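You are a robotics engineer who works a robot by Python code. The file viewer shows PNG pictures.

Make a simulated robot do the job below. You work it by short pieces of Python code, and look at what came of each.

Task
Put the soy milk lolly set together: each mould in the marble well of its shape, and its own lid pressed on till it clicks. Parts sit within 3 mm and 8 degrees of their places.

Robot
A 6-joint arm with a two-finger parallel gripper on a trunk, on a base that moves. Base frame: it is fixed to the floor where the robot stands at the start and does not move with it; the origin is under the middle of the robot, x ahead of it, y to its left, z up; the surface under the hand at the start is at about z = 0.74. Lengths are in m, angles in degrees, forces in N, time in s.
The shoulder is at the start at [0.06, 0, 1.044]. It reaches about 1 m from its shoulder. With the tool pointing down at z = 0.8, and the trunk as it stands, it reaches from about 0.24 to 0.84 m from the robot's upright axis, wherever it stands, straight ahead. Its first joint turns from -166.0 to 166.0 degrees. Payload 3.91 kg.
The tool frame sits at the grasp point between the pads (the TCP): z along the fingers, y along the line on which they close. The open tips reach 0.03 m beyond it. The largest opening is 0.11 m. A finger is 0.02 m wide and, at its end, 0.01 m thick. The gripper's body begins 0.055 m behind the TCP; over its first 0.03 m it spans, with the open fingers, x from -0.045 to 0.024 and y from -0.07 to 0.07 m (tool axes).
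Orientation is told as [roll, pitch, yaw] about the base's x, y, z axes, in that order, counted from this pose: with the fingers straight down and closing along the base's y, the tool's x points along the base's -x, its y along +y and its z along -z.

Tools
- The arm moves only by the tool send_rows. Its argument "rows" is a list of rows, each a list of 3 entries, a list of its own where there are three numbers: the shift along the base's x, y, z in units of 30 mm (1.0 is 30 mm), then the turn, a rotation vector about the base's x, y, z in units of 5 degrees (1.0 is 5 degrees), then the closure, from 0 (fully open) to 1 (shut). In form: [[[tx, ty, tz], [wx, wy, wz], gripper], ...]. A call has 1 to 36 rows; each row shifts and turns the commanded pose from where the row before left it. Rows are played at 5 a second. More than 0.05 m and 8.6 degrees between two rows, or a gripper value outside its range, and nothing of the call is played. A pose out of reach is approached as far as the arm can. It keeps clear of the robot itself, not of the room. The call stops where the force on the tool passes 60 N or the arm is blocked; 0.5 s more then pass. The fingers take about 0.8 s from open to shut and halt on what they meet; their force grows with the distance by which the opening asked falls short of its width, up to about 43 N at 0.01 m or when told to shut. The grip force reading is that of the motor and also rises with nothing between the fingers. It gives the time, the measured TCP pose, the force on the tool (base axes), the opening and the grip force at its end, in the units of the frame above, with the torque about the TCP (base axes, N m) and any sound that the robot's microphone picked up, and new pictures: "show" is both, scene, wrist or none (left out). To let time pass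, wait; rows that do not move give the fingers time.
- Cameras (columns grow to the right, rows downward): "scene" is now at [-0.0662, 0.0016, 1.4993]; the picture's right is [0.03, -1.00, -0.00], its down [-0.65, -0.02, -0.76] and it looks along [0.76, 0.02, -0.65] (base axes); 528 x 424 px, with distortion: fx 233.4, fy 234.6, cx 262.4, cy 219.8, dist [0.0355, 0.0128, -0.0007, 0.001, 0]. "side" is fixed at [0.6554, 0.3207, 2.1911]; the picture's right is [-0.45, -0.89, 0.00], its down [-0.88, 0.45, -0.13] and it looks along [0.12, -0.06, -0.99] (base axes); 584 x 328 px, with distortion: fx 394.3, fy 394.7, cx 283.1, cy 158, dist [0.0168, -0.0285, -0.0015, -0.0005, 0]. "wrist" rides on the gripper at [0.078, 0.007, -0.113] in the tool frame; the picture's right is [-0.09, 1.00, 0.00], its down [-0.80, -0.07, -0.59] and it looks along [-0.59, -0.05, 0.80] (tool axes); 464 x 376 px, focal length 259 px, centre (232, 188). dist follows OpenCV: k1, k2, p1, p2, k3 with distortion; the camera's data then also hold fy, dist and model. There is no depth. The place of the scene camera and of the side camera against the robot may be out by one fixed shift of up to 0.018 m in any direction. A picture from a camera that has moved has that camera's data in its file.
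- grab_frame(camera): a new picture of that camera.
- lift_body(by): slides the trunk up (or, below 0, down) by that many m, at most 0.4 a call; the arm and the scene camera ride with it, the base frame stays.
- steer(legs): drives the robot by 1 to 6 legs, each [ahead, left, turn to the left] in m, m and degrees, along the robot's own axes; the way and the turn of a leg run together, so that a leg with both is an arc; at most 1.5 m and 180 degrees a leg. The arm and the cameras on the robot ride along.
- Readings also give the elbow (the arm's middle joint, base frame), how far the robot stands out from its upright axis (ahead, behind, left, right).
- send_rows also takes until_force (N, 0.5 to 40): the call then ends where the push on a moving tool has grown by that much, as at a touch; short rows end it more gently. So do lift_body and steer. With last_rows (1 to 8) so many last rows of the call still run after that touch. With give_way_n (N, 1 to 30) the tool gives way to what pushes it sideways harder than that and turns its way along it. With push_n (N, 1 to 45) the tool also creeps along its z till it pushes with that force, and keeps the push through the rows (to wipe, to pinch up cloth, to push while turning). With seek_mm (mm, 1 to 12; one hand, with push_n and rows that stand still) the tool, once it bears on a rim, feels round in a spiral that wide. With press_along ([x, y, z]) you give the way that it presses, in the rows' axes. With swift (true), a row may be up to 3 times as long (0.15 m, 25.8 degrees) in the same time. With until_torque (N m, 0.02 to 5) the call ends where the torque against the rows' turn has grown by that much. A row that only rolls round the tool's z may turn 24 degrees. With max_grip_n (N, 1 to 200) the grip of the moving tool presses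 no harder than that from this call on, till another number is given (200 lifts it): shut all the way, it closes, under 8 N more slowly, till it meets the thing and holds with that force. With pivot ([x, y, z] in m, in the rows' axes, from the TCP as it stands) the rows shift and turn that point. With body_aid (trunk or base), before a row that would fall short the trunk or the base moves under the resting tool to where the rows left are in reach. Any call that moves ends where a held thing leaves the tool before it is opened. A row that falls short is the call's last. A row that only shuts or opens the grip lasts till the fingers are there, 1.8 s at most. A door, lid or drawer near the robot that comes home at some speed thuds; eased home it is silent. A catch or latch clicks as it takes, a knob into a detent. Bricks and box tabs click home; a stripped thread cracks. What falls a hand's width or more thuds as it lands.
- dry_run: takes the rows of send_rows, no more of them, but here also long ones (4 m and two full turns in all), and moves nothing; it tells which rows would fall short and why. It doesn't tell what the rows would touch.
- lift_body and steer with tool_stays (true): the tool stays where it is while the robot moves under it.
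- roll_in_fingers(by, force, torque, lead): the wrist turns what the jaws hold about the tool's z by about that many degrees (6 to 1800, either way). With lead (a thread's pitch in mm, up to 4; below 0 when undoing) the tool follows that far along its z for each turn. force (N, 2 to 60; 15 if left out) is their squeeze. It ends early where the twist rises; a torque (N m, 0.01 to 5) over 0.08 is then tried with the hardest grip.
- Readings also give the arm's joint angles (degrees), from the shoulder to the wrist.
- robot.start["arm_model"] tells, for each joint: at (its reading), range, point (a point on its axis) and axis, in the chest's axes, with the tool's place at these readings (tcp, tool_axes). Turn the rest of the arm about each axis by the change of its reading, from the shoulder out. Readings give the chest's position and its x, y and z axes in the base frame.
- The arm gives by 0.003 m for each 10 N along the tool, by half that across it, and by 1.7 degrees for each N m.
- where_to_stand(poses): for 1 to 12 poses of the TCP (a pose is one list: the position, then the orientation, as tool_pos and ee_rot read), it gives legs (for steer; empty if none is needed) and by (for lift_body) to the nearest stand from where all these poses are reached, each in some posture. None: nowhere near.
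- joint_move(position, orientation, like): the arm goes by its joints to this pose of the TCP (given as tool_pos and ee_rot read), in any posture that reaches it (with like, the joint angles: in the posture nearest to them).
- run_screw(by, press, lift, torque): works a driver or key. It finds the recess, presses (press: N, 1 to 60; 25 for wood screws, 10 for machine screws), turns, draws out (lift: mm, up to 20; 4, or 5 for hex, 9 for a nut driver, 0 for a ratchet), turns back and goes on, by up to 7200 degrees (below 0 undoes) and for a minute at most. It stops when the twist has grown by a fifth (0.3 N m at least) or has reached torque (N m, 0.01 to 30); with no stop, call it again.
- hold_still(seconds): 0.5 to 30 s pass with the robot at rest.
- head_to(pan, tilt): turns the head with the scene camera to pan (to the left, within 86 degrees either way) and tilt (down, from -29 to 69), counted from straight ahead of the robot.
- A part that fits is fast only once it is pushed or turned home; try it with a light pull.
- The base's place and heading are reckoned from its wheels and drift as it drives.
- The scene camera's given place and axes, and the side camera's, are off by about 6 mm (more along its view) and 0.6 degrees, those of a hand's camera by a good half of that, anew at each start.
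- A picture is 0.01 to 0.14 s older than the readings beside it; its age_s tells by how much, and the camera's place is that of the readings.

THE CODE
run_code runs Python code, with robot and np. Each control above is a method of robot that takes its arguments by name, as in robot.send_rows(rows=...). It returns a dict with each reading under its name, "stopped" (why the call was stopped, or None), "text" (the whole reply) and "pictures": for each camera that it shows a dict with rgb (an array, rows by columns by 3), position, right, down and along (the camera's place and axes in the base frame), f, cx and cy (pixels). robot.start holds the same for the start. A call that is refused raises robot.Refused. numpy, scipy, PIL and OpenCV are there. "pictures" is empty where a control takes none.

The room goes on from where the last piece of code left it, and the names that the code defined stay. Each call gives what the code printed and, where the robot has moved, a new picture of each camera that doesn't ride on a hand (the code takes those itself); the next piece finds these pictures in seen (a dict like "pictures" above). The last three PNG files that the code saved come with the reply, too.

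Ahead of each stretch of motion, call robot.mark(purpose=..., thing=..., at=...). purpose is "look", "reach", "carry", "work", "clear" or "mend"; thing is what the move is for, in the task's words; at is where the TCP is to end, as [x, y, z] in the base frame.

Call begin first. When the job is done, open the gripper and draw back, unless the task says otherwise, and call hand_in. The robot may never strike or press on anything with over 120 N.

Request:
begin()

```text
The code runs in /workdir/runs/start0.
time: 0.0
tool_pos: [0.3804, -0.3137, 1.0812]
ee_rot: [0.0, 0.0, -0.1]
ft_force: [0.5, 0.2, -0.5]
wrist_torque: [0.03, -0.02, -0.02]
gripper_width: 0.1102
gripper_force: 0.0
joint angles: [35.9, 23.1, 0.0, 87.2, 0.0, 69.7, -35.9]
elbow: [0.1606, -0.0741, 1.458]
trunk travel left (down, up): [-0.459, 0.081]
robot x, y, heading: [0.0018, 0.0002, 0.0]
stands out: [0.474, 0.28, 0.28, 0.384]
chest position: [0.0014, -0.0001, 1.0444]
chest axes: [[1.0, 0.0, -0.0005], [0.0, 1.0, 0.0009], [0.0005, -0.0009, 1.0]]
head pan, tilt: [1.6, 40.3]
at 0 s; pictures: scene, side
```

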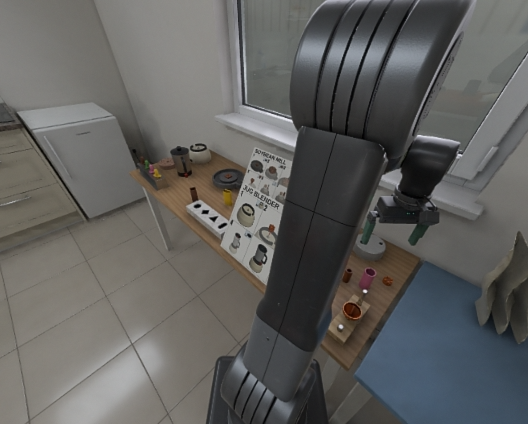

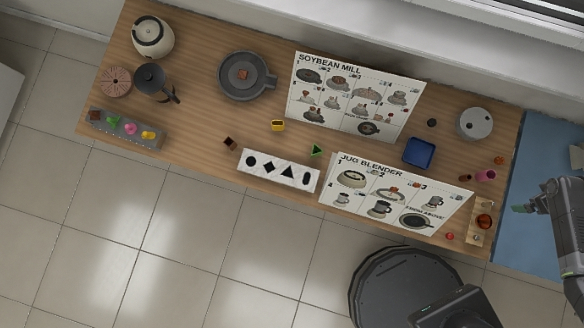

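```python
import numpy as np, cv2
from PIL import Image
s=robot.start
print({k:v for k,v in s.items() if k not in('pictures','text')})
for c,p in s['pictures'].items():
    print(c,{k:v for k,v in p.items() if k!='rgb'})
def save(p,name,sc=3,box=None):
    im=p['rgb'] if isinstance(p,dict) else p
    if box: im=im[box[1]:box[3],box[0]:box[2]]
    Image.fromarray(im).resize((im.shape[1]*sc,im.shape[0]*sc),Image.BICUBIC).save(name)
save(s['pictures']['side'],'a.png',3)
save(s['pictures']['scene'],'b.png',3)
w=robot.grab_frame(camera='wrist')
print(w.keys())
save(w['pictures']['wrist'],'c.png',2)
```

```text
{'stopped': None, 'time': 0.0, 'tool_pos': [0.3804, -0.3137, 1.0812], 'ee_rot': [0.0, 0.0, -0.1], 'ft_force': [0.5, 0.2, -0.5], 'wrist_torque': [0.03, -0.02, -0.02], 'gripper_width': 0.1102, 'gripper_force': 0.0, 'joint angles': [35.9, 23.1, 0.0, 87.2, 0.0, 69.7, -35.9], 'elbow': [0.1606, -0.0741, 1.458], 'trunk travel left (down, up)': [-0.459, 0.081], 'robot x, y, heading': [0.0018, 0.0002, 0.0], 'stands out': [0.474, 0.28, 0.28, 0.384], 'chest position': [0.0014, -0.0001, 1.0444], 'chest axes': [[1.0, 0.0, -0.0005], [0.0, 1.0, 0.0009], [0.0005, -0.0009, 1.0]], 'head pan, tilt': [1.6, 40.3], 'arm_model': {'at': [35.94, 23.13, 0.0, 87.16, 0.0, 69.71, -35.93], 'range': [[-164.0, 164.0], [-84.0, 118.0], [0.0, 0.0], [2.0, 152.0], [-164.0, 164.0], [-115.0, 115.0], [-172.0, 172.0]], 'point': [[0.0595, 0.0007, -0.1798], [0.0594, 0.0009, 0.0002], [0.1004, -0.0287, 0.1188], [0.1588, -0.0709, 0.4153], [0.2322, -0.1242, 0.3286], [0.38, -0.3117, 0.2439], [0.38, -0.3118, 0.1739]], 'axis': [[0.0005, -0.0009, -1.0], [0.5869, 0.8097, -0.0004], [0.0, 0.0, 0.0], [0.5869, 0.8097, -0.0004], [0.7596, -0.5508, -0.3459], [0.5869, 0.8097, -0.0005], [0.0005, -0.0009, -1.0]], 'slides': [False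, False, False, False, False, False, False], 'tcp': [0.3801, -0.3119, 0.0389], 'tool_axes': [[-1.0, 0.0001, -0.0005], [0.0001, 1.0, -0.0009], [0.0005, -0.0009, -1.0]]}}
scene {'position': array([-0.0662,  0.0016,  1.4993]), 'right': array([ 2.780e-02, -9.996e-01, -9.000e-04]), 'down': array([-0.6471, -0.0173, -0.7622]), 'along': array([ 0.7619,  0.0218, -0.6473]), 'f': 233.4, 'cx': 262.4, 'cy': 219.8, 'fy': 234.6, 'dist': array([ 0.0355,  0.0128, -0.0007,  0.001 ,  0.    ]), 'model': 'radial', 'age_s': 0.023}
wrist {'position': array([ 0.3027, -0.3082,  1.1957]), 'right': array([8.87e-02, 9.96e-01, 7.00e-04]), 'down': array([ 0.8007, -0.0718,  0.5947]), 'along': array([ 0.5924, -0.0522, -0.804 ]), 'f': 258.6, 'cx': 232.0, 'cy': 188.0, 'age_s': 0.049}
side {'position': array([0.6554, 0.3207, 2.1911]), 'right': array([-0.4511, -0.8925,  0.    ]), 'down': array([-0.8844,  0.4471, -0.1339]), 'along': array([ 0.1195, -0.0604, -0.991 ]), 'f': 394.3, 'cx': 283.1, 'cy': 158.0, 'fy': 394.7, 'dist': array([ 0.0168, -0.0285, -0.0015, -0.0005,  0.    ]), 'model': 'radial', 'age_s': 0.024}
dict_keys(['stopped', 'text', 'taken', 'pictures'])
at 0 s; pictures: a.png, b.png, c.png
```

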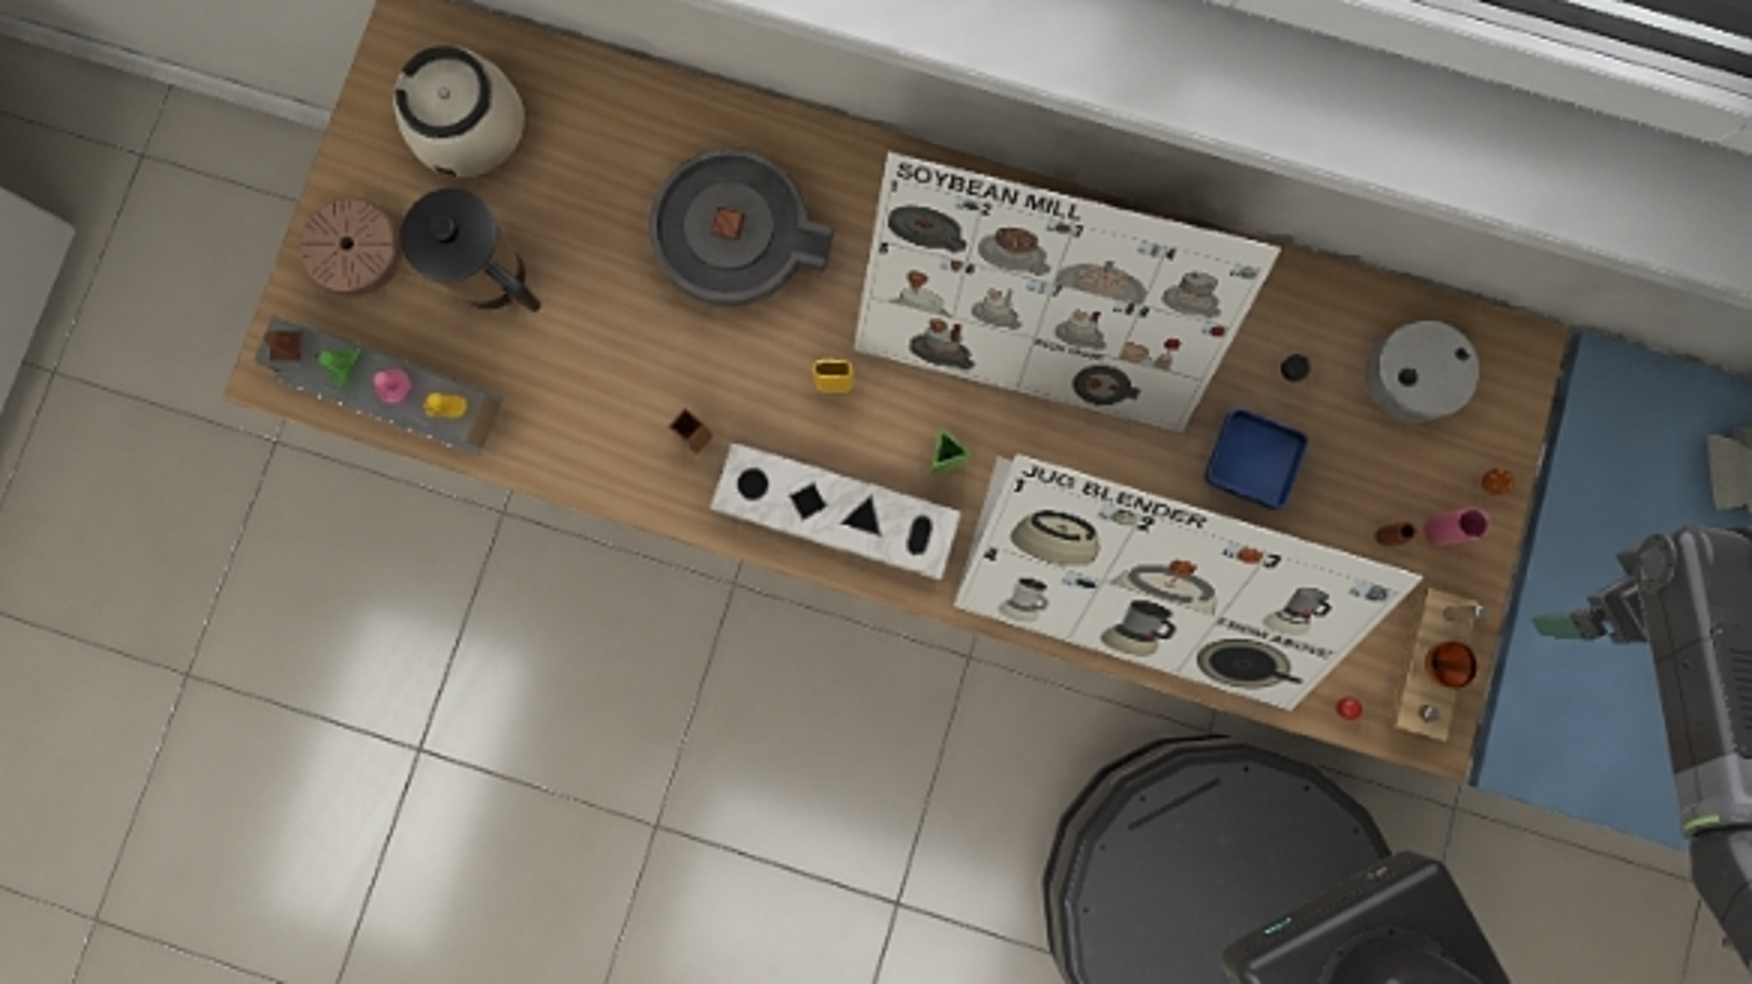

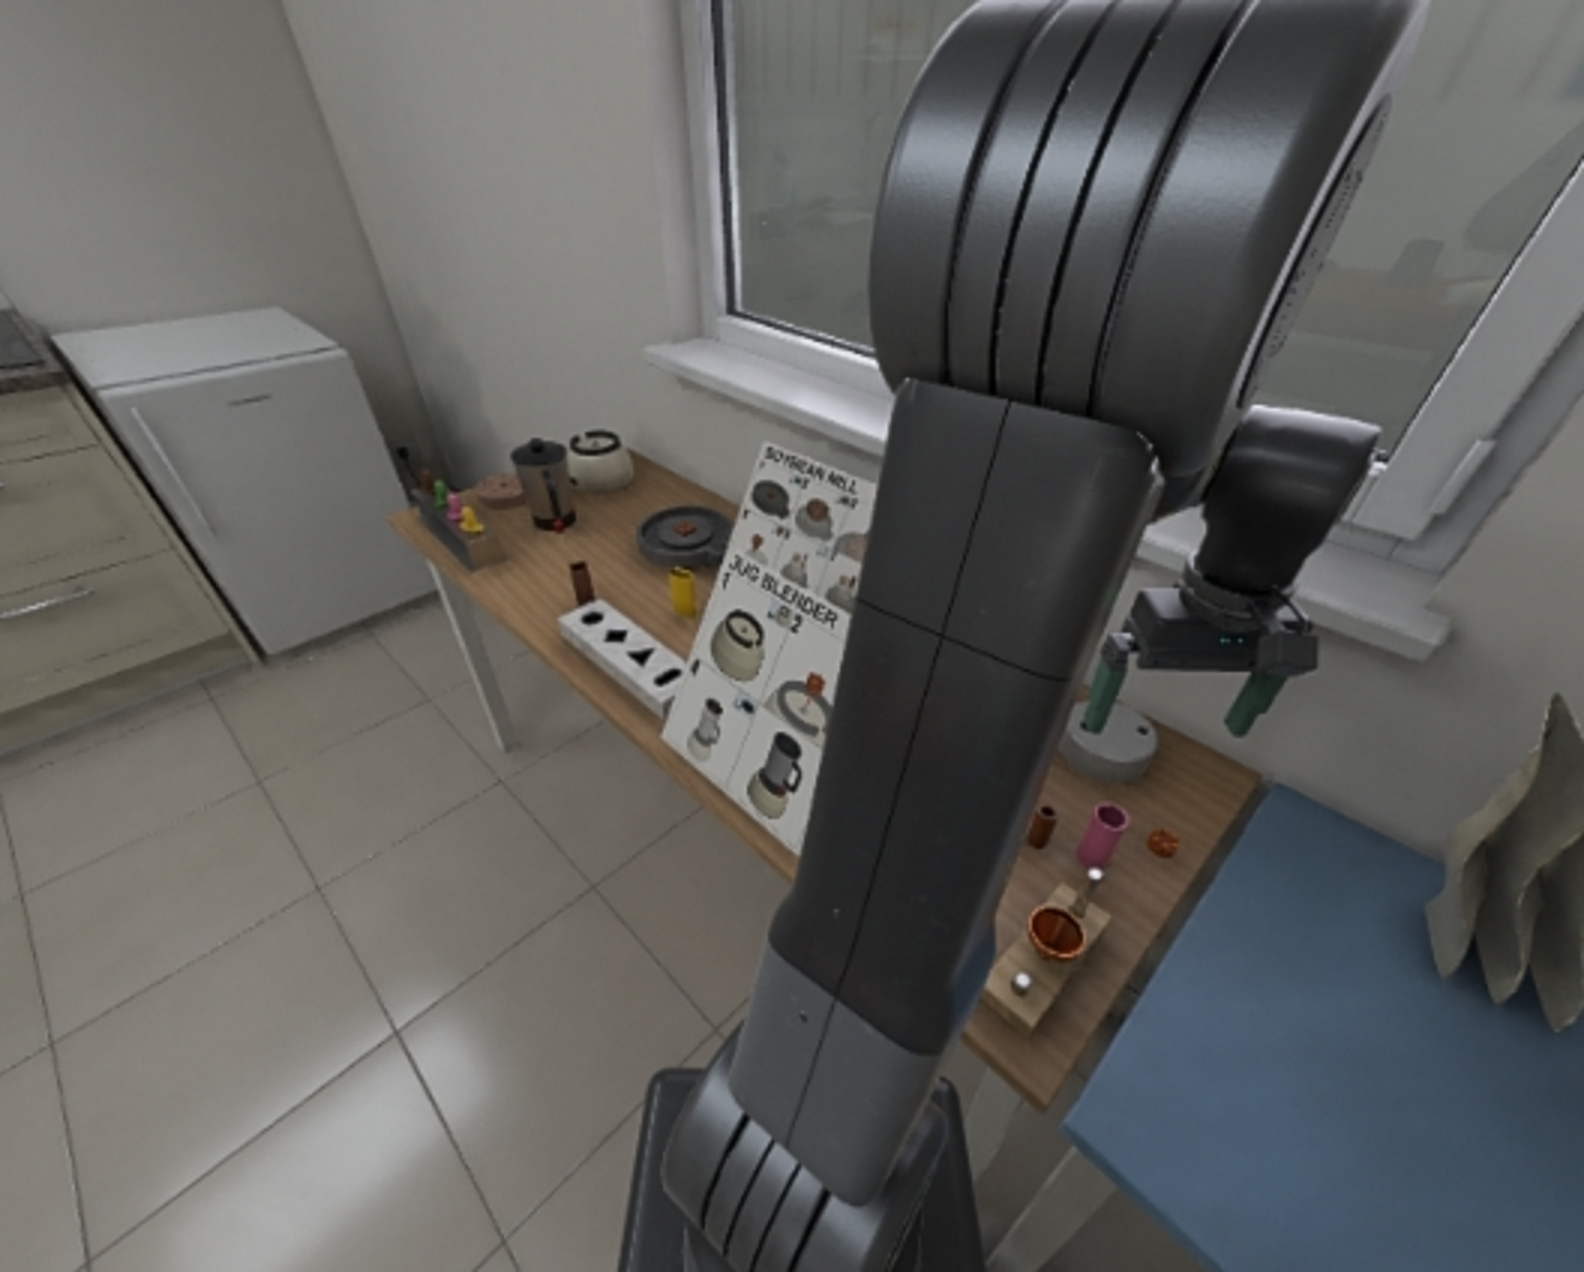

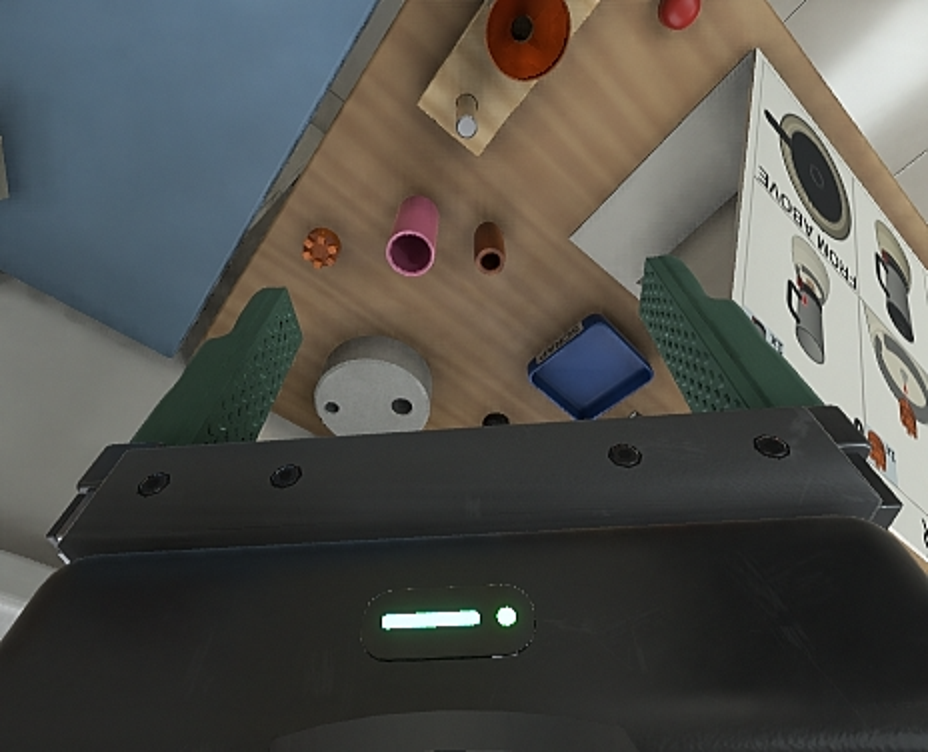

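```python
def Kd(p):
    K=np.array([[p['f'],0,p['cx']],[0,p.get('fy',p['f']),p['cy']],[0,0,1.]])
    return K,np.array(p.get('dist',np.zeros(5)),float)
def Rc(p):
    R=np.stack([p['right'],p['down'],p['along']],1).astype(float)
    u,_,vt=np.linalg.svd(R); return u@vt
def ray(p,uv):
    K,d=Kd(p)
    n=cv2.undistortPoints(np.array([[uv]],float),K,d)[0,0]
    v=Rc(p)@np.array([n[0],n[1],1]); return np.array(p['position'],float),v/np.linalg.norm(v)
def onz(p,uv,z):
    o,v=ray(p,uv); return o+v*(z-o[2])/v[2]
def proj(p,X):
    X=np.atleast_2d(np.array(X,float)); K,d=Kd(p)
    Xc=(X-np.array(p['position']))@Rc(p)
    return cv2.projectPoints(Xc,np.zeros(3),np.zeros(3),K,d)[0][:,0]
def tri(obs):
    A=np.zeros((3,3));b=np.zeros(3);rs=[]
    for p,uv in obs:
        o,v=ray(p,uv);M=np.eye(3)-np.outer(v,v);A+=M;b+=M@o;rs.append((o,M))
    X=np.linalg.solve(A,b); return X,[round(float(np.linalg.norm(M@(X-o))),4) for o,M in rs]
def grab(cam,n=6):
    ps=[robot.grab_frame(camera=cam)['pictures'][cam] for _ in range(n)]
    p=dict(ps[-1]); p['rgb']=np.clip(np.mean([q['rgb'].astype(float) for q in ps],0)+.5,0,255).astype(np.uint8); return p
np.set_printoptions(precision=4,suppress=True)
S0=grab('side');C0=grab('scene');W0=grab('wrist')
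print(robot.grab_frame(camera='side')['text'])
for n,uv in dict(tFL=(225,400),tFR=(1465,782),tBR=(1570,322),tBL=(378,0),wc=(752,483),ws=(808,499),wt=(863,518),wo=(920,535),brown=(695,438),yel=(833,383),green=(945,455),pink=(1440,530),rackL=(270,350),rackR=(485,420)).items():
    print(n,onz(S0,((uv[0]+.5)/3-.5,(uv[1]+.5)/3-.5),0.74))
save(S0,'a.png',8,(200,100,350,210))
save(S0,'b.png',10,(70,60,190,160))
save(C0,'c.png',8,(120,130,260,250))
```

```text
taken
tFL [1.2648 0.8844 0.74  ]
tFR [ 0.1684 -0.2562  0.74  ]
tBR [ 0.5944 -0.6626  0.74  ]
tBL [1.6642 0.5002 0.74  ]
wc [0.8763 0.3452 0.74  ]
ws [0.8273 0.2923 0.74  ]
wt [0.7757 0.2424 0.74  ]
wo [0.7253 0.1893 0.74  ]
brown [0.9587 0.3836 0.74  ]
yel [0.9436 0.1992 0.74  ]
green [0.7997 0.1161 0.74  ]
pink [ 0.4424 -0.3832  0.74  ]
rackL [1.2982 0.8094 0.74  ]
rackR [1.0966 0.6066 0.74  ]
at 0 s; pictures: a.png, b.png, c.png
```

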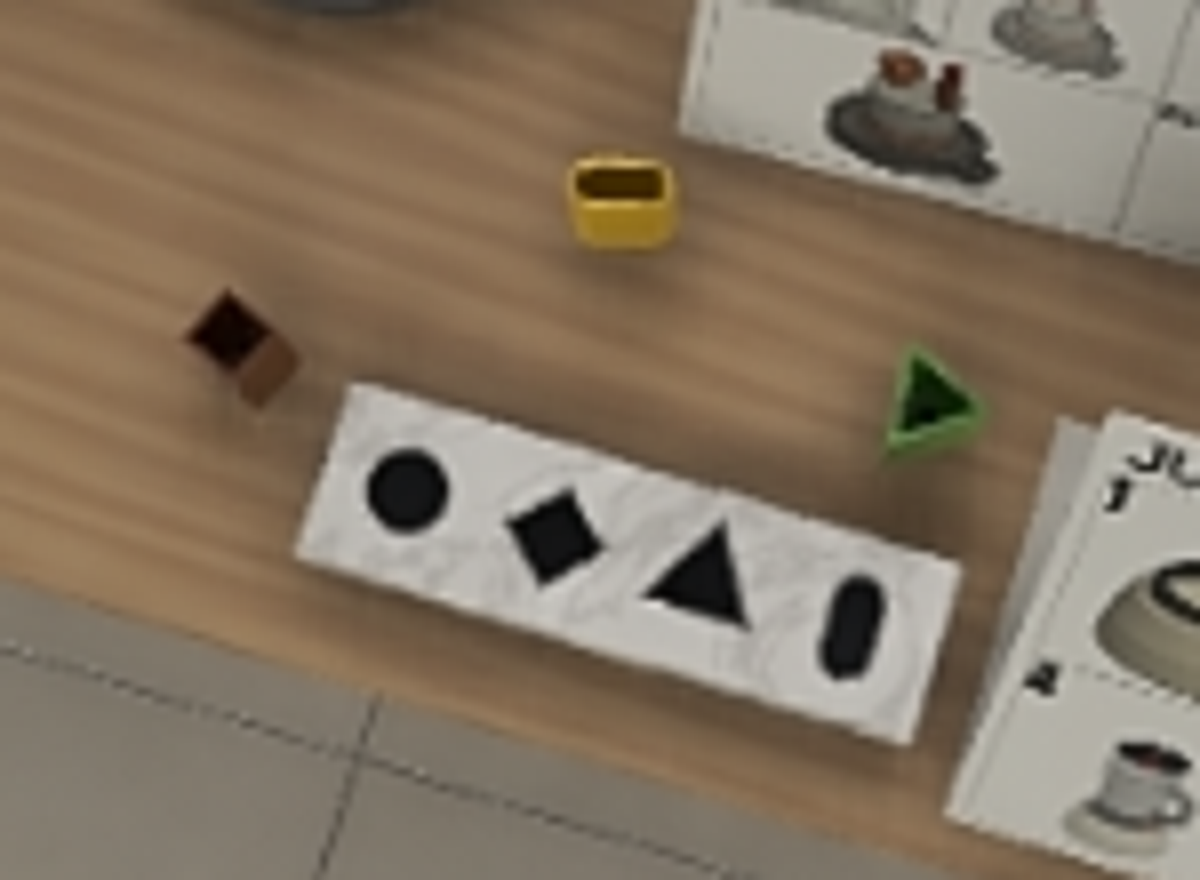

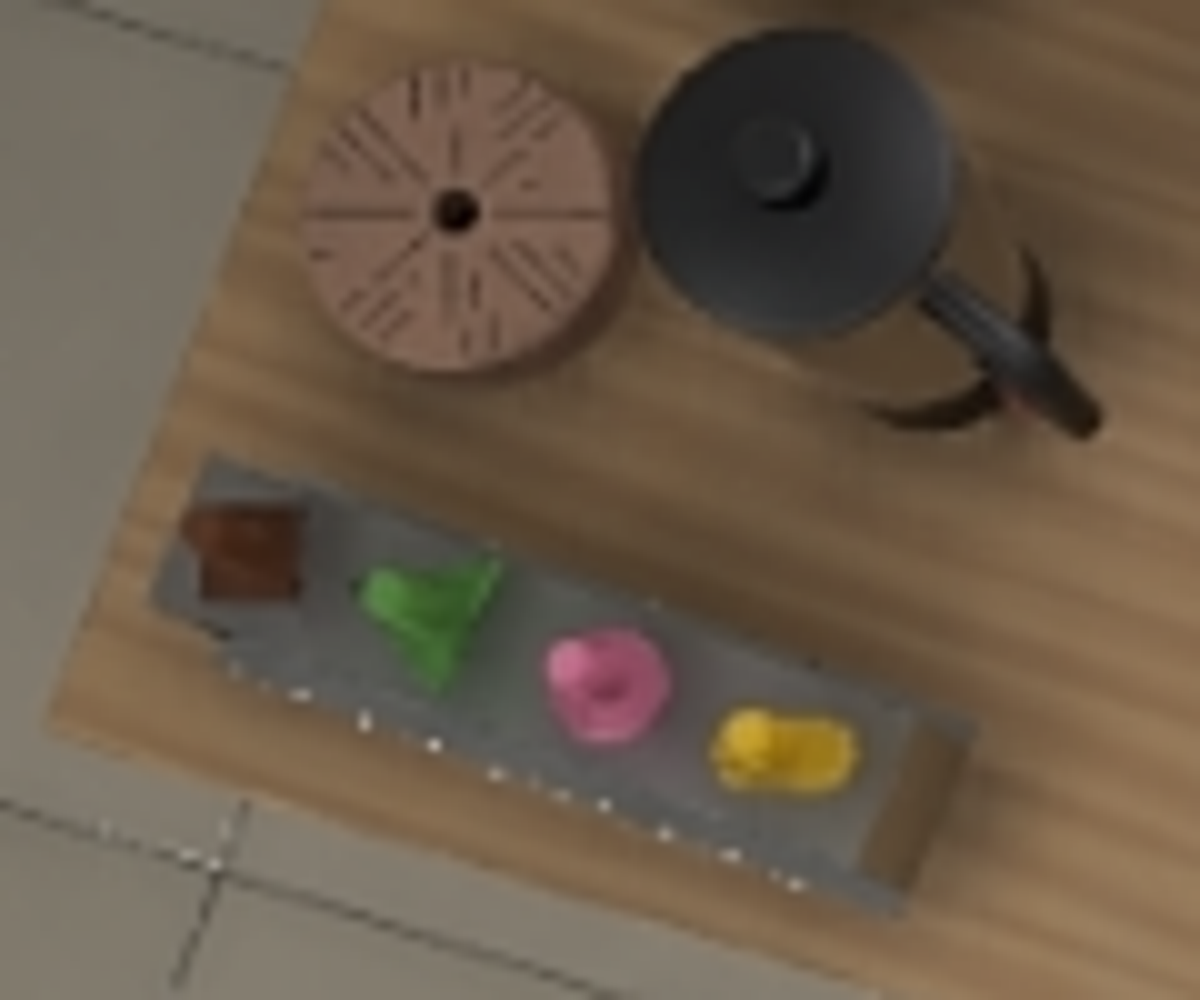

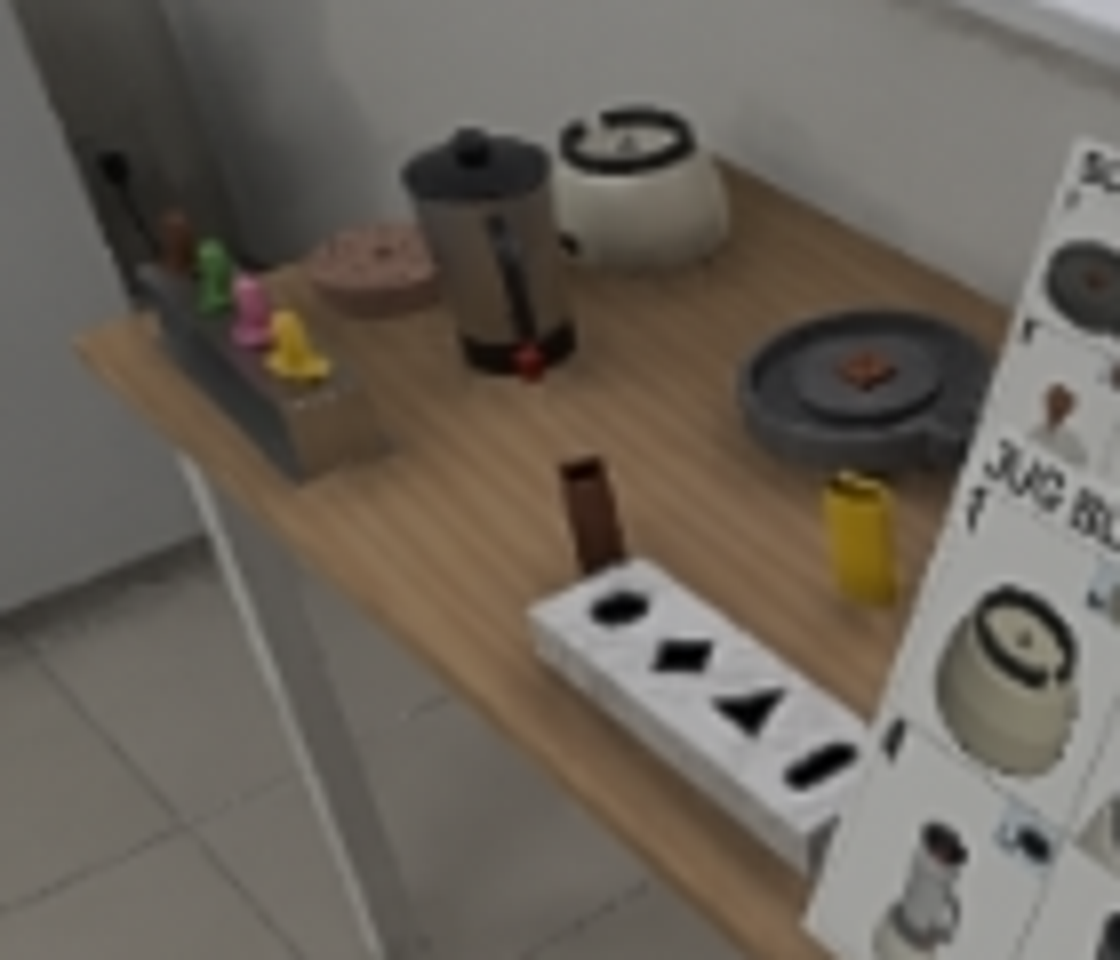

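```python
save(W0,'a.png',12,(175,85,265,150))
save(C0,'b.png',14,(335,255,400,305))
save(S0,'c.png',16,(450,150,515,195))
def s3(uv): return ((uv[0]+.5)/3-.5,(uv[1]+.5)/3-.5)
print('jug sign TL',tri([(S0,s3((1017,455))),(C0,s3((725,553)))]))
print('jug sign BL',tri([(S0,s3((955,604))),(C0,s3((663,738)))]))
print('soy sign TL',tri([(S0,s3((889,152))),(C0,s3((765,441)))]))
print('table FL',tri([(S0,s3((225,400))),(C0,s3((389,518)))]))
print('table FR',tri([(S0,s3((1465,782))),(C0,s3((1045,1100)))]))
print('table BR',tri([(S0,s3((1570,322))),(C0,s3((1261,776)))]))
print('wc',tri([(S0,s3((752,483))),(C0,s3((592,618)))]))
print('wo',tri([(S0,s3((920,535))),(C0,s3((668,677)))]))
print('pink top',tri([(S0,s3((1472,523))),(C0,s3((1113,816))),(W0,(205,126.5))]))
print('pink top',tri([(C0,s3((1113,816))),(W0,(205,126.5))]))
print('pink top',tri([(S0,s3((1472,523))),(W0,(205,126.5))]))
```

```text
jug sign TL (array([0.7376, 0.0987, 1.0055]), [0.0104, 0.0104])
jug sign BL (array([0.6294, 0.197 , 0.7601]), [0.0057, 0.0057])
soy sign TL (array([1.0801, 0.0668, 1.0123]), [0.0069, 0.0069])
table FL (array([1.2574, 0.8845, 0.7519]), [0.0052, 0.0052])
table FR (array([ 0.1801, -0.2332,  0.7749]), [0.0086, 0.0086])
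table BR (array([ 0.5969, -0.6409,  0.7484]), [0.0133, 0.0133])
wc (array([0.8655, 0.3501, 0.7949]), [0.0063, 0.0063])
wo (array([0.7206, 0.2001, 0.7963]), [0.006, 0.006])
pink top (array([ 0.4484, -0.3615,  0.8422]), [0.0078, 0.0069, 0.0017])
pink top (array([ 0.4562, -0.3623,  0.8267]), [0.0003, 0.0003])
pink top (array([ 0.4477, -0.3617,  0.8522]), [0.0036, 0.0036])
at 0 s; pictures: a.png, b.png, c.png
```

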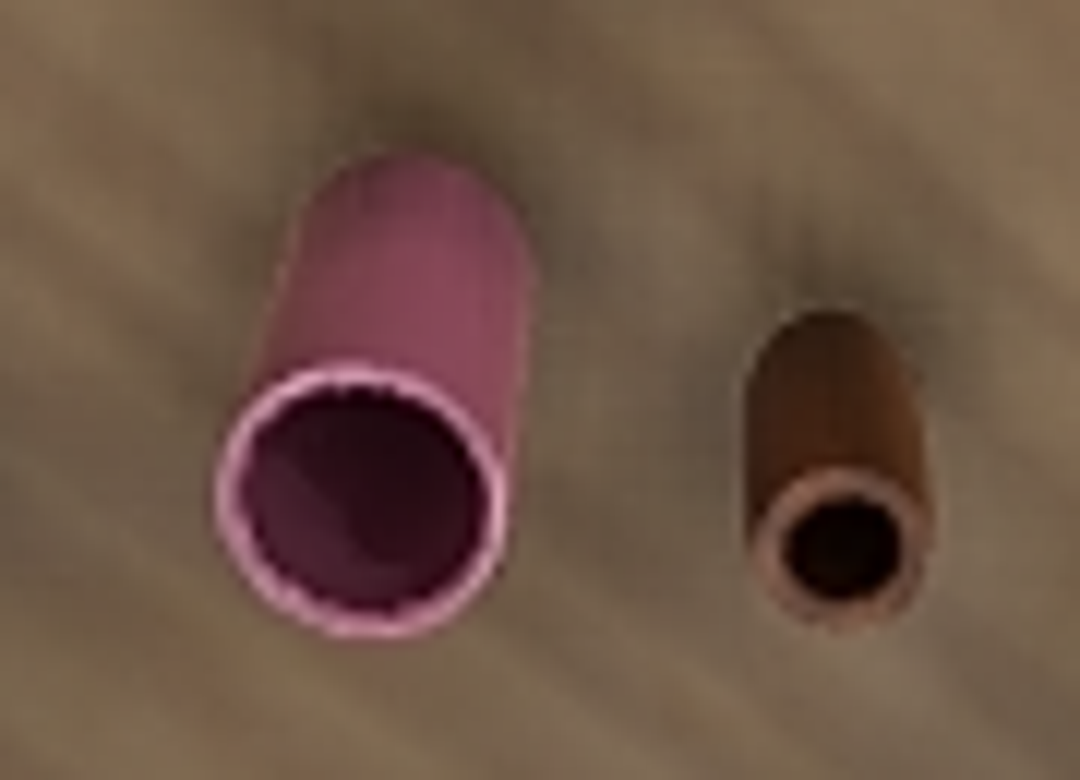

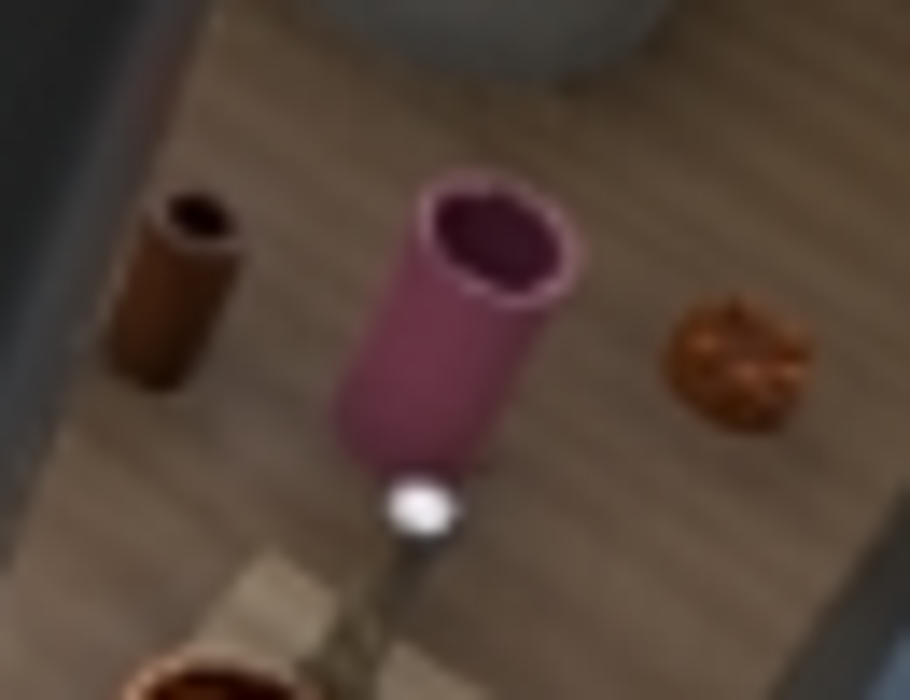

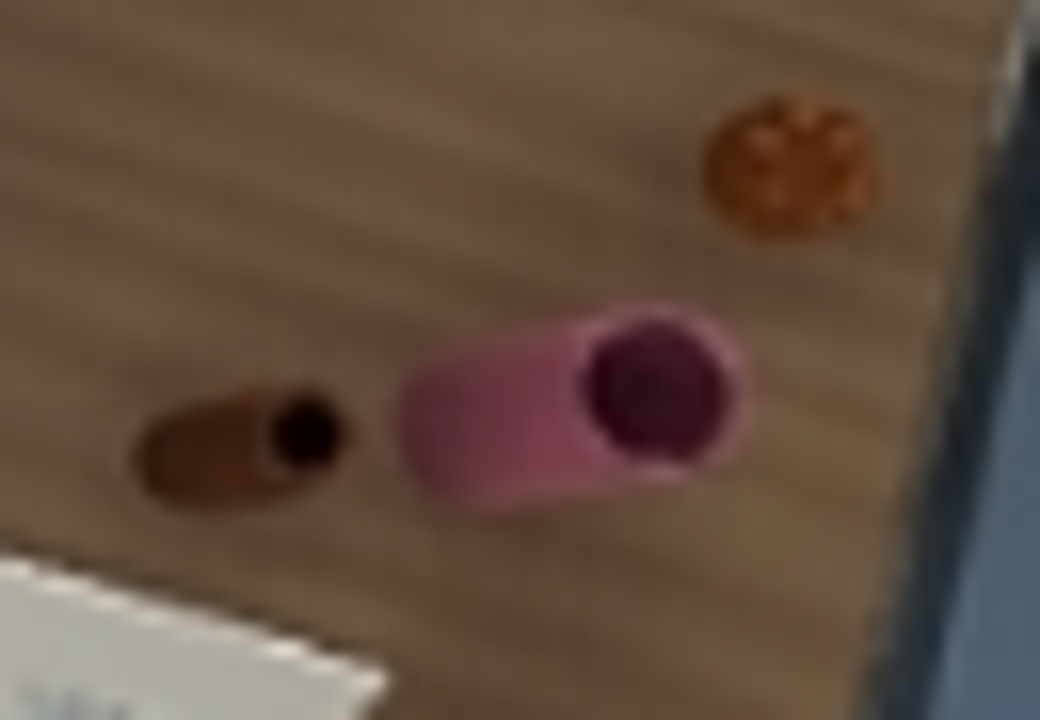

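```python
from scipy.spatial.transform import Rotation as Rot, Slerp
from scipy.optimize import least_squares
from scipy.ndimage import map_coordinates, gaussian_filter1d, gaussian_filter
R0=np.diag([-1.,1,-1])
def Rtool(rpy): return Rot.from_euler('xyz',rpy,degrees=True).as_matrix()@R0
ST={'r':robot.start,'g':0.0}
def brief(r):
    ks=['time','stopped','tool_pos','ee_rot','ft_force','wrist_torque','gripper_width','gripper_force','joint angles','robot x, y, heading','chest position']
    print({k:r.get(k) for k in ks}); 
    extra=[k for k in r if k not in robot.start and k not in ks]
    if extra: print('  extra',{k:r[k] for k in extra})
def gw(w): return float(np.clip(1-w/0.11,0,1))
def plan(wps,v=0.04,w=7.5,smooth=0.03,ease=True,start=None):
    """wps: list of (pos,yaw(unwrapped, deg),closure); tool kept vertical"""
    r=ST['r'] if start is None else start
    y0=r['ee_rot'][2]
    y0=y0+360*round((ST.get('yaw',y0)-y0)/360)
    P=[np.r_[r['tool_pos'],y0,ST['g']]]+[np.r_[p,y,g] for p,y,g in wps]
    P=np.array(P,float)
    d=np.diff(P,axis=0)
    seg=np.maximum(np.maximum(np.linalg.norm(d[:,:3],axis=1)/v,np.abs(d[:,3])/w),1e-3)
    T=np.r_[0,np.cumsum(seg)]
    tt=np.linspace(0,T[-1],600)
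    Q=np.stack([np.interp(tt,T,P[:,i]) for i in range(5)],1)
    if len(wps)>1 and smooth>0:
        sg=smooth/v/2/(tt[1]-tt[0]); m=599
        E=np.r_[2*Q[0]-Q[m:0:-1],Q,2*Q[-1]-Q[-2:-m-2:-1]]
        Q=gaussian_filter1d(E,sg,axis=0)[m:m+600]
    n=int(np.ceil(T[-1]+(1.0 if ease and T[-1]>1 else 0)))
    wts=np.ones(n)
    if ease and n>=3: wts[0]=wts[-1]=0.5
    s=np.r_[0,np.cumsum(wts)]/wts.sum()*T[-1]
    Z=np.stack([np.interp(s,tt,Q[:,i]) for i in range(5)],1)
    tilt=np.array(r['ee_rot'][:2],float)
    if np.abs(tilt).max()<0.25: tilt=tilt*0
    rows=[]
    for i in range(n):
        Ra=Rot.from_euler('xyz',[*(tilt*(1-i/n)),Z[i,3]],degrees=True);Rb=Rot.from_euler('xyz',[*(tilt*(1-(i+1)/n)),Z[i+1,3]],degrees=True)
        rows.append([((Z[i+1,:3]-Z[i,:3])/0.03).tolist(),((Rb*Ra.inv()).as_rotvec(degrees=True)/5).tolist(),float(np.clip(Z[i+1,4],0,1))])
    return rows,Z
def send(rows,**k):
    r=robot.send_rows(rows=rows,**k); ST['r']=r; ST['g']=rows[-1][2]; return r
def go(wps,v=0.04,w=7.5,smooth=0.03,ease=True,**k):
    rows,Z=plan(wps,v,w,smooth,ease)
    for i in range(0,len(rows),36):
        r=send(rows[i:i+36],**k)
        if r['stopped']: break
    ST['yaw']=wps[-1][1]
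    brief(r); return r
VIEWS={}
def wview(name,n=6):
    p=grab('wrist',n); p['tp']=np.array(ST['r']['tool_pos']); p['rot']=np.array(ST['r']['ee_rot']); p['gw']=ST['r']['gripper_width']; p['r']={k:v for k,v in ST['r'].items() if k!='pictures'}
    VIEWS[name]=p; return p
W0=wview('w0')
robot.mark(purpose='reach',thing='pink round mould',at=[0.456,-0.362,0.83])
r=go([([0.456,-0.362,0.90],-40,gw(0.07))])
print(r['text'])
W1=wview('w1'); save(W1,'a.png',3)
print({k:v for k,v in W1.items() if k not in('rgb','r')})
```

```text
{'time': 2.5, 'stopped': None, 'tool_pos': [0.4551, -0.3628, 0.9015], 'ee_rot': [0.0, 0.2, -40.0], 'ft_force': [0.7, 1.0, -0.8], 'wrist_torque': [0.0, -0.02, -0.04], 'gripper_width': 0.0702, 'gripper_force': 0.2, 'joint angles': [35.4, 47.4, 0.0, 81.4, 0.0, 51.3, 4.6], 'robot x, y, heading': [0.0018, 0.0002, 0.0], 'chest position': [-0.0003, -0.0013, 1.0433]}
  extra {"joints allow a turn about the tool's z of": [160.0, -170.0]}
time: 2.5
tool_pos: [0.4551, -0.3628, 0.9015]
ee_rot: [0.0, 0.2, -40.0]
ft_force: [0.7, 1.0, -0.8]
wrist_torque: [0.0, -0.02, -0.04]
gripper_width: 0.0702
gripper_force: 0.2
joint angles: [35.4, 47.4, 0.0, 81.4, 0.0, 51.3, 4.6]
elbow: [0.289, -0.1636, 1.369]
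joints allow a turn about the tool's z of: [160.0, -170.0]
trunk travel left (down, up): [-0.459, 0.081]
robot x, y, heading: [0.0018, 0.0002, 0.0]
stands out: [0.553, 0.28, 0.28, 0.421]
chest position: [-0.0003, -0.0013, 1.0433]
chest axes: [[1.0, 0.0, -0.001], [0.0, 1.0, 0.0012], [0.001, -0.0012, 1.0]]
head pan, tilt: [1.6, 40.3]
{'position': array([ 0.4005, -0.3067,  1.0155]), 'right': array([ 0.7071,  0.7071, -0.0017]), 'down': array([ 0.5706, -0.5694,  0.5919]), 'along': array([ 0.4175, -0.4195, -0.8061]), 'f': 258.6, 'cx': 232.0, 'cy': 188.0, 'age_s': 0.036, 'tp': array([ 0.4551, -0.3628,  0.9015]), 'rot': array([  0. ,   0.2, -40. ]), 'gw': 0.0702}
at 3 s; pictures: scene, side, a.png
```

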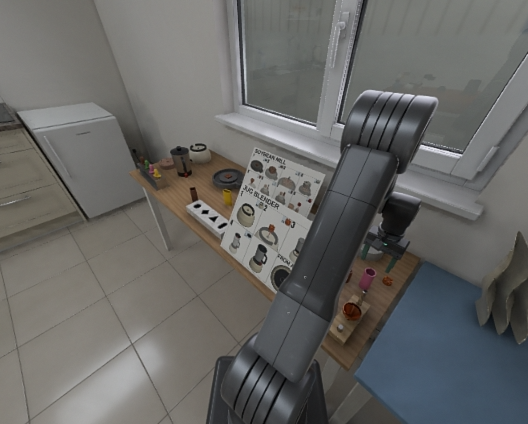

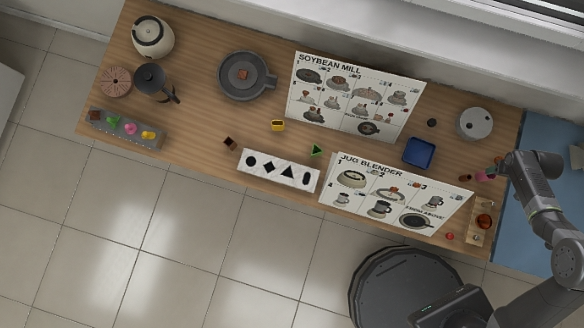

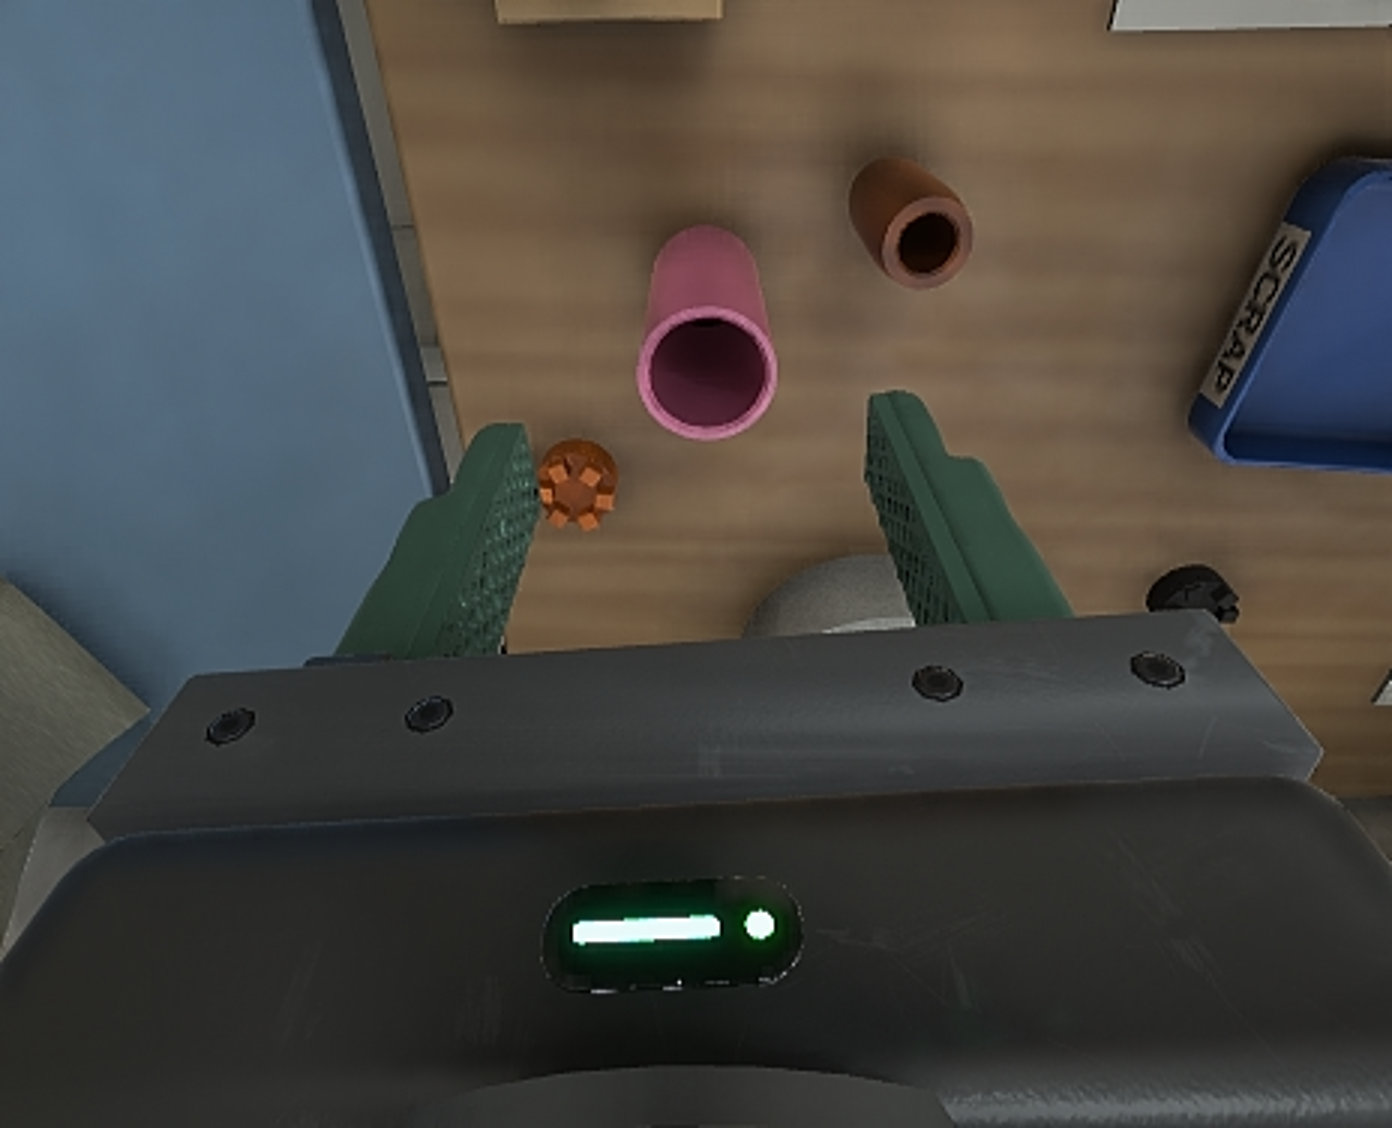

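```python
def circ(r,n=48,a0=0,a1=360):
    a=np.radians(np.linspace(a0,a1,n,endpoint=False)); N=np.stack([np.cos(a),np.sin(a)],1); return r*N,np.stack([-N[:,1],N[:,0]],1)
def poly(k,ap,n=10,m=0.15):
    # regular polygon, apothem ap, first face normal along +x
    P=[];T=[];h=ap*np.tan(np.pi/k)
    for i in range(k):
        a=2*np.pi*i/k;N=np.array([np.cos(a),np.sin(a)]);t=np.array([-N[1],N[0]])
        for s in np.linspace(-1+m,1-m,n): P.append(ap*N+s*h*t);T.append(t)
    return np.array(P),np.array(T)
def stad(L,r,n=14):
    # stadium, long axis along y, L = half straight length
    P=[];T=[]
    for sg in(1,-1):
        for s in np.linspace(-1,1,n): P.append(sg*np.array([r,s*L]));T.append(sg*np.array([0,1.]))
        for a in np.linspace(0,np.pi,n+2)[1:-1]: P.append(sg*np.array([r*np.cos(a),L+r*np.sin(a)]));T.append(sg*np.array([-np.sin(a),np.cos(a)]))
    return np.array(P),np.array(T)
def rect(a,b,na=30,nb=10,m=0.08):
    P=[];T=[]
    for sg in(1,-1):
        for s in np.linspace(-1+m,1-m,nb): P.append(sg*np.array([a,s*b]));T.append(sg*np.array([0,1.]))
        for s in np.linspace(-1+m/3,1-m/3,na): P.append(sg*np.array([-s*a,b]));T.append(sg*np.array([-1.,0]))
    return np.array(P),np.array(T)
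def place(PT,x,y,z,ang=0):
    P,T=PT;c,s=np.cos(np.radians(ang)),np.sin(np.radians(ang));R=np.array([[c,-s],[s,c]])
    return np.c_[P@R.T+[x,y],np.full(len(P),z)],np.c_[T@R.T,np.zeros(len(P))]
def edges(p,X,T,rad=3.,sign=0,thr=4,wt=None):
    """sign>0: brighter outward (curve ccw seen from above)"""
    uv=proj(p,X);t=proj(p,X+1e-4*T)-uv;t/=np.linalg.norm(t,axis=1)[:,None]+1e-12
    n=np.stack([-t[:,1],t[:,0]],1)
    s=np.arange(-rad-1.5,rad+1.51,0.125)
    im=p['rgb'].astype(float)
    prof=0
    for o in(-0.7,0,0.7):
        q=uv[:,None]+s[None,:,None]*n[:,None]+o*t[:,None]
        prof=prof+np.stack([map_coordinates(im[...,c],[q[...,1],q[...,0]],order=1,mode='nearest') for c in range(3)],-1)/3
    g=gaussian_filter1d(prof,4,axis=1,order=1)*8
    if wt is not None: G=g@np.array(wt,float)
    else: G=np.linalg.norm(g,axis=2)/1.73 if sign==0 else sign*g.mean(2)
    G=G[:,12:-12];s=s[12:-12]
    i=G.argmax(1);st=G.max(1)
    H,Wd=im.shape[:2]
    ok=(i>0)&(i<len(s)-1)&(st>thr)&(uv[:,0]>3)&(uv[:,0]<Wd-4)&(uv[:,1]>3)&(uv[:,1]<H-4)
    e=uv+s[i][:,None]*n
    if 'mask' in p:
        ok&=~p['mask'][np.clip(e[:,1].round().astype(int),0,H-1),np.clip(e[:,0].round().astype(int),0,Wd-1)]
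    return e,n,ok
def fit(model,x0,free=None,rads=(4,2.5,1.5,1.5),prior=None,verbose=True):
    """model(x) -> list of (picture,X,T,opts); x is a dict"""
    x=dict(x0);free=list(x0) if free is None else free
    for rad in rads:
        M=model(x);E=[edges(p,X,T,rad=min(rad,o.get('rad',99)),**{k:v for k,v in o.items() if k in('sign','thr','wt')}) for p,X,T,o in M]
        E=[(e,n,ok&o['use'] if 'use' in o else ok) for (e,n,ok),(p,X,T,o) in zip(E,M)]
        def res(v):
            xx=dict(x);xx.update(zip(free,v))
            R=[o.get('w',1)*((proj(p,X)-e)*n).sum(1)[ok] for (p,X,T,o),(e,n,ok) in zip(model(xx),E)]
            if prior: R.append(np.array([(xx[k]-m)/s for k,(m,s) in prior.items()]))
            return np.concatenate(R)
        so=least_squares(res,[x[k] for k in free],loss='soft_l1',f_scale=0.4,x_scale='jac')
        x.update(zip(free,map(float,so.x)))
    rms=np.sqrt(np.mean(so.fun**2))
    sd=np.sqrt(np.diag(np.linalg.pinv(so.jac.T@so.jac,rcond=1e-18)))*rms
    if verbose: print('rms %.2f n %d '%(rms,len(so.fun))+' '.join('%s=%.4f(%.4f)'%(k,x[k],s) for k,s in zip(free,sd)))
    return x
def over(p,Xs,box=None,sc=6,pad=25,gam=1.0):
    uv=proj(p,np.concatenate(Xs));H,Wd=p['rgb'].shape[:2]
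    if box is None: box=[max(0,int(uv[:,0].min()-pad)),max(0,int(uv[:,1].min()-pad)),min(Wd,int(uv[:,0].max()+pad)),min(H,int(uv[:,1].max()+pad))]
    im=p['rgb'][box[1]:box[3],box[0]:box[2]]
    im=(255*(im/255.)**gam).astype(np.uint8)
    im=cv2.resize(im,None,fx=sc,fy=sc,interpolation=cv2.INTER_CUBIC)
    for q in (uv-box[:2]+.5)*sc-.5:
        if np.abs(q).max()<5000: cv2.circle(im,(int(round(q[0])),int(round(q[1]))),1,(0,255,255),-1)
    return im
def hcat(ims,name):
    H=max(i.shape[0] for i in ims);Image.fromarray(np.concatenate([np.pad(i,((0,H-i.shape[0]),(0,4),(0,0))) for i in ims],1)).save(name)
print(tri([(W0,(175+364/12-.5,85+501/12-.5)),(W1,s3((707,373)))]))
print(tri([(W0,(175+842/12-.5,85+549/12-.5)),(W1,s3((928,243)))]))
def facing(p,X,T):
    N=np.c_[T[:,1],-T[:,0],0*T[:,0]];d=p['position']-X;d[:,2]=0;d/=np.linalg.norm(d,axis=1)[:,None];return (N*d).sum(1)
def mpink(x,views=(W0,W1)):
    M=[]
    for p in views:
        M.append((p,*place(circ(x['ri']),x['x'],x['y'],x['z']),dict(sign=1)))
        M.append((p,*place(circ(x['ro']),x['x'],x['y'],x['z']),dict(sign=-1)))
    return M
X,_=tri([(W0,(175+364/12-.5,85+501/12-.5)),(W1,s3((707,373)))])
xp=fit(mpink,dict(x=X[0],y=X[1],z=X[2],ri=0.0155,ro=0.018))
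hcat([over(p,[m[1] for m in mpink(xp,[p])]+[place(circ(xp['ro']),xp['x'],xp['y'],0.74)[0]],sc=8,pad=12) for p in(W0,W1)],'a.png')
def tool2base(p,X): return np.array(X)@Rtool(p['rot']).T+p['tp']
def base2tool(p,X): return (np.array(X)-p['tp'])@Rtool(p['rot'])
def fing(p):
    L=[]
    for sg in(1,-1):
        for xx in(-.01,.01): L+= [[xx,sg*p['gw']/2,z] for z in np.linspace(-0.02,0.03,11)]
        L+=[[xx,sg*p['gw']/2,0.03] for xx in np.linspace(-.01,.01,5)]
    return tool2base(p,L)
hcat([over(W1,[fing(W1)],sc=6)],'b.png')
hcat([over(W0,[fing(W0)],sc=5)],'c.png')
```

```text
(array([ 0.4623, -0.365 ,  0.81  ]), [0.0002, 0.0002])
(array([ 0.4854, -0.3017,  0.7867]), [0.001, 0.001])
rms 0.30 n 191 x=0.4620(0.0002) y=-0.3649(0.0001) z=0.8117(0.0005) ri=0.0160(0.0001) ro=0.0192(0.0001)
at 3 s; pictures: a.png, b.png, c.png
```

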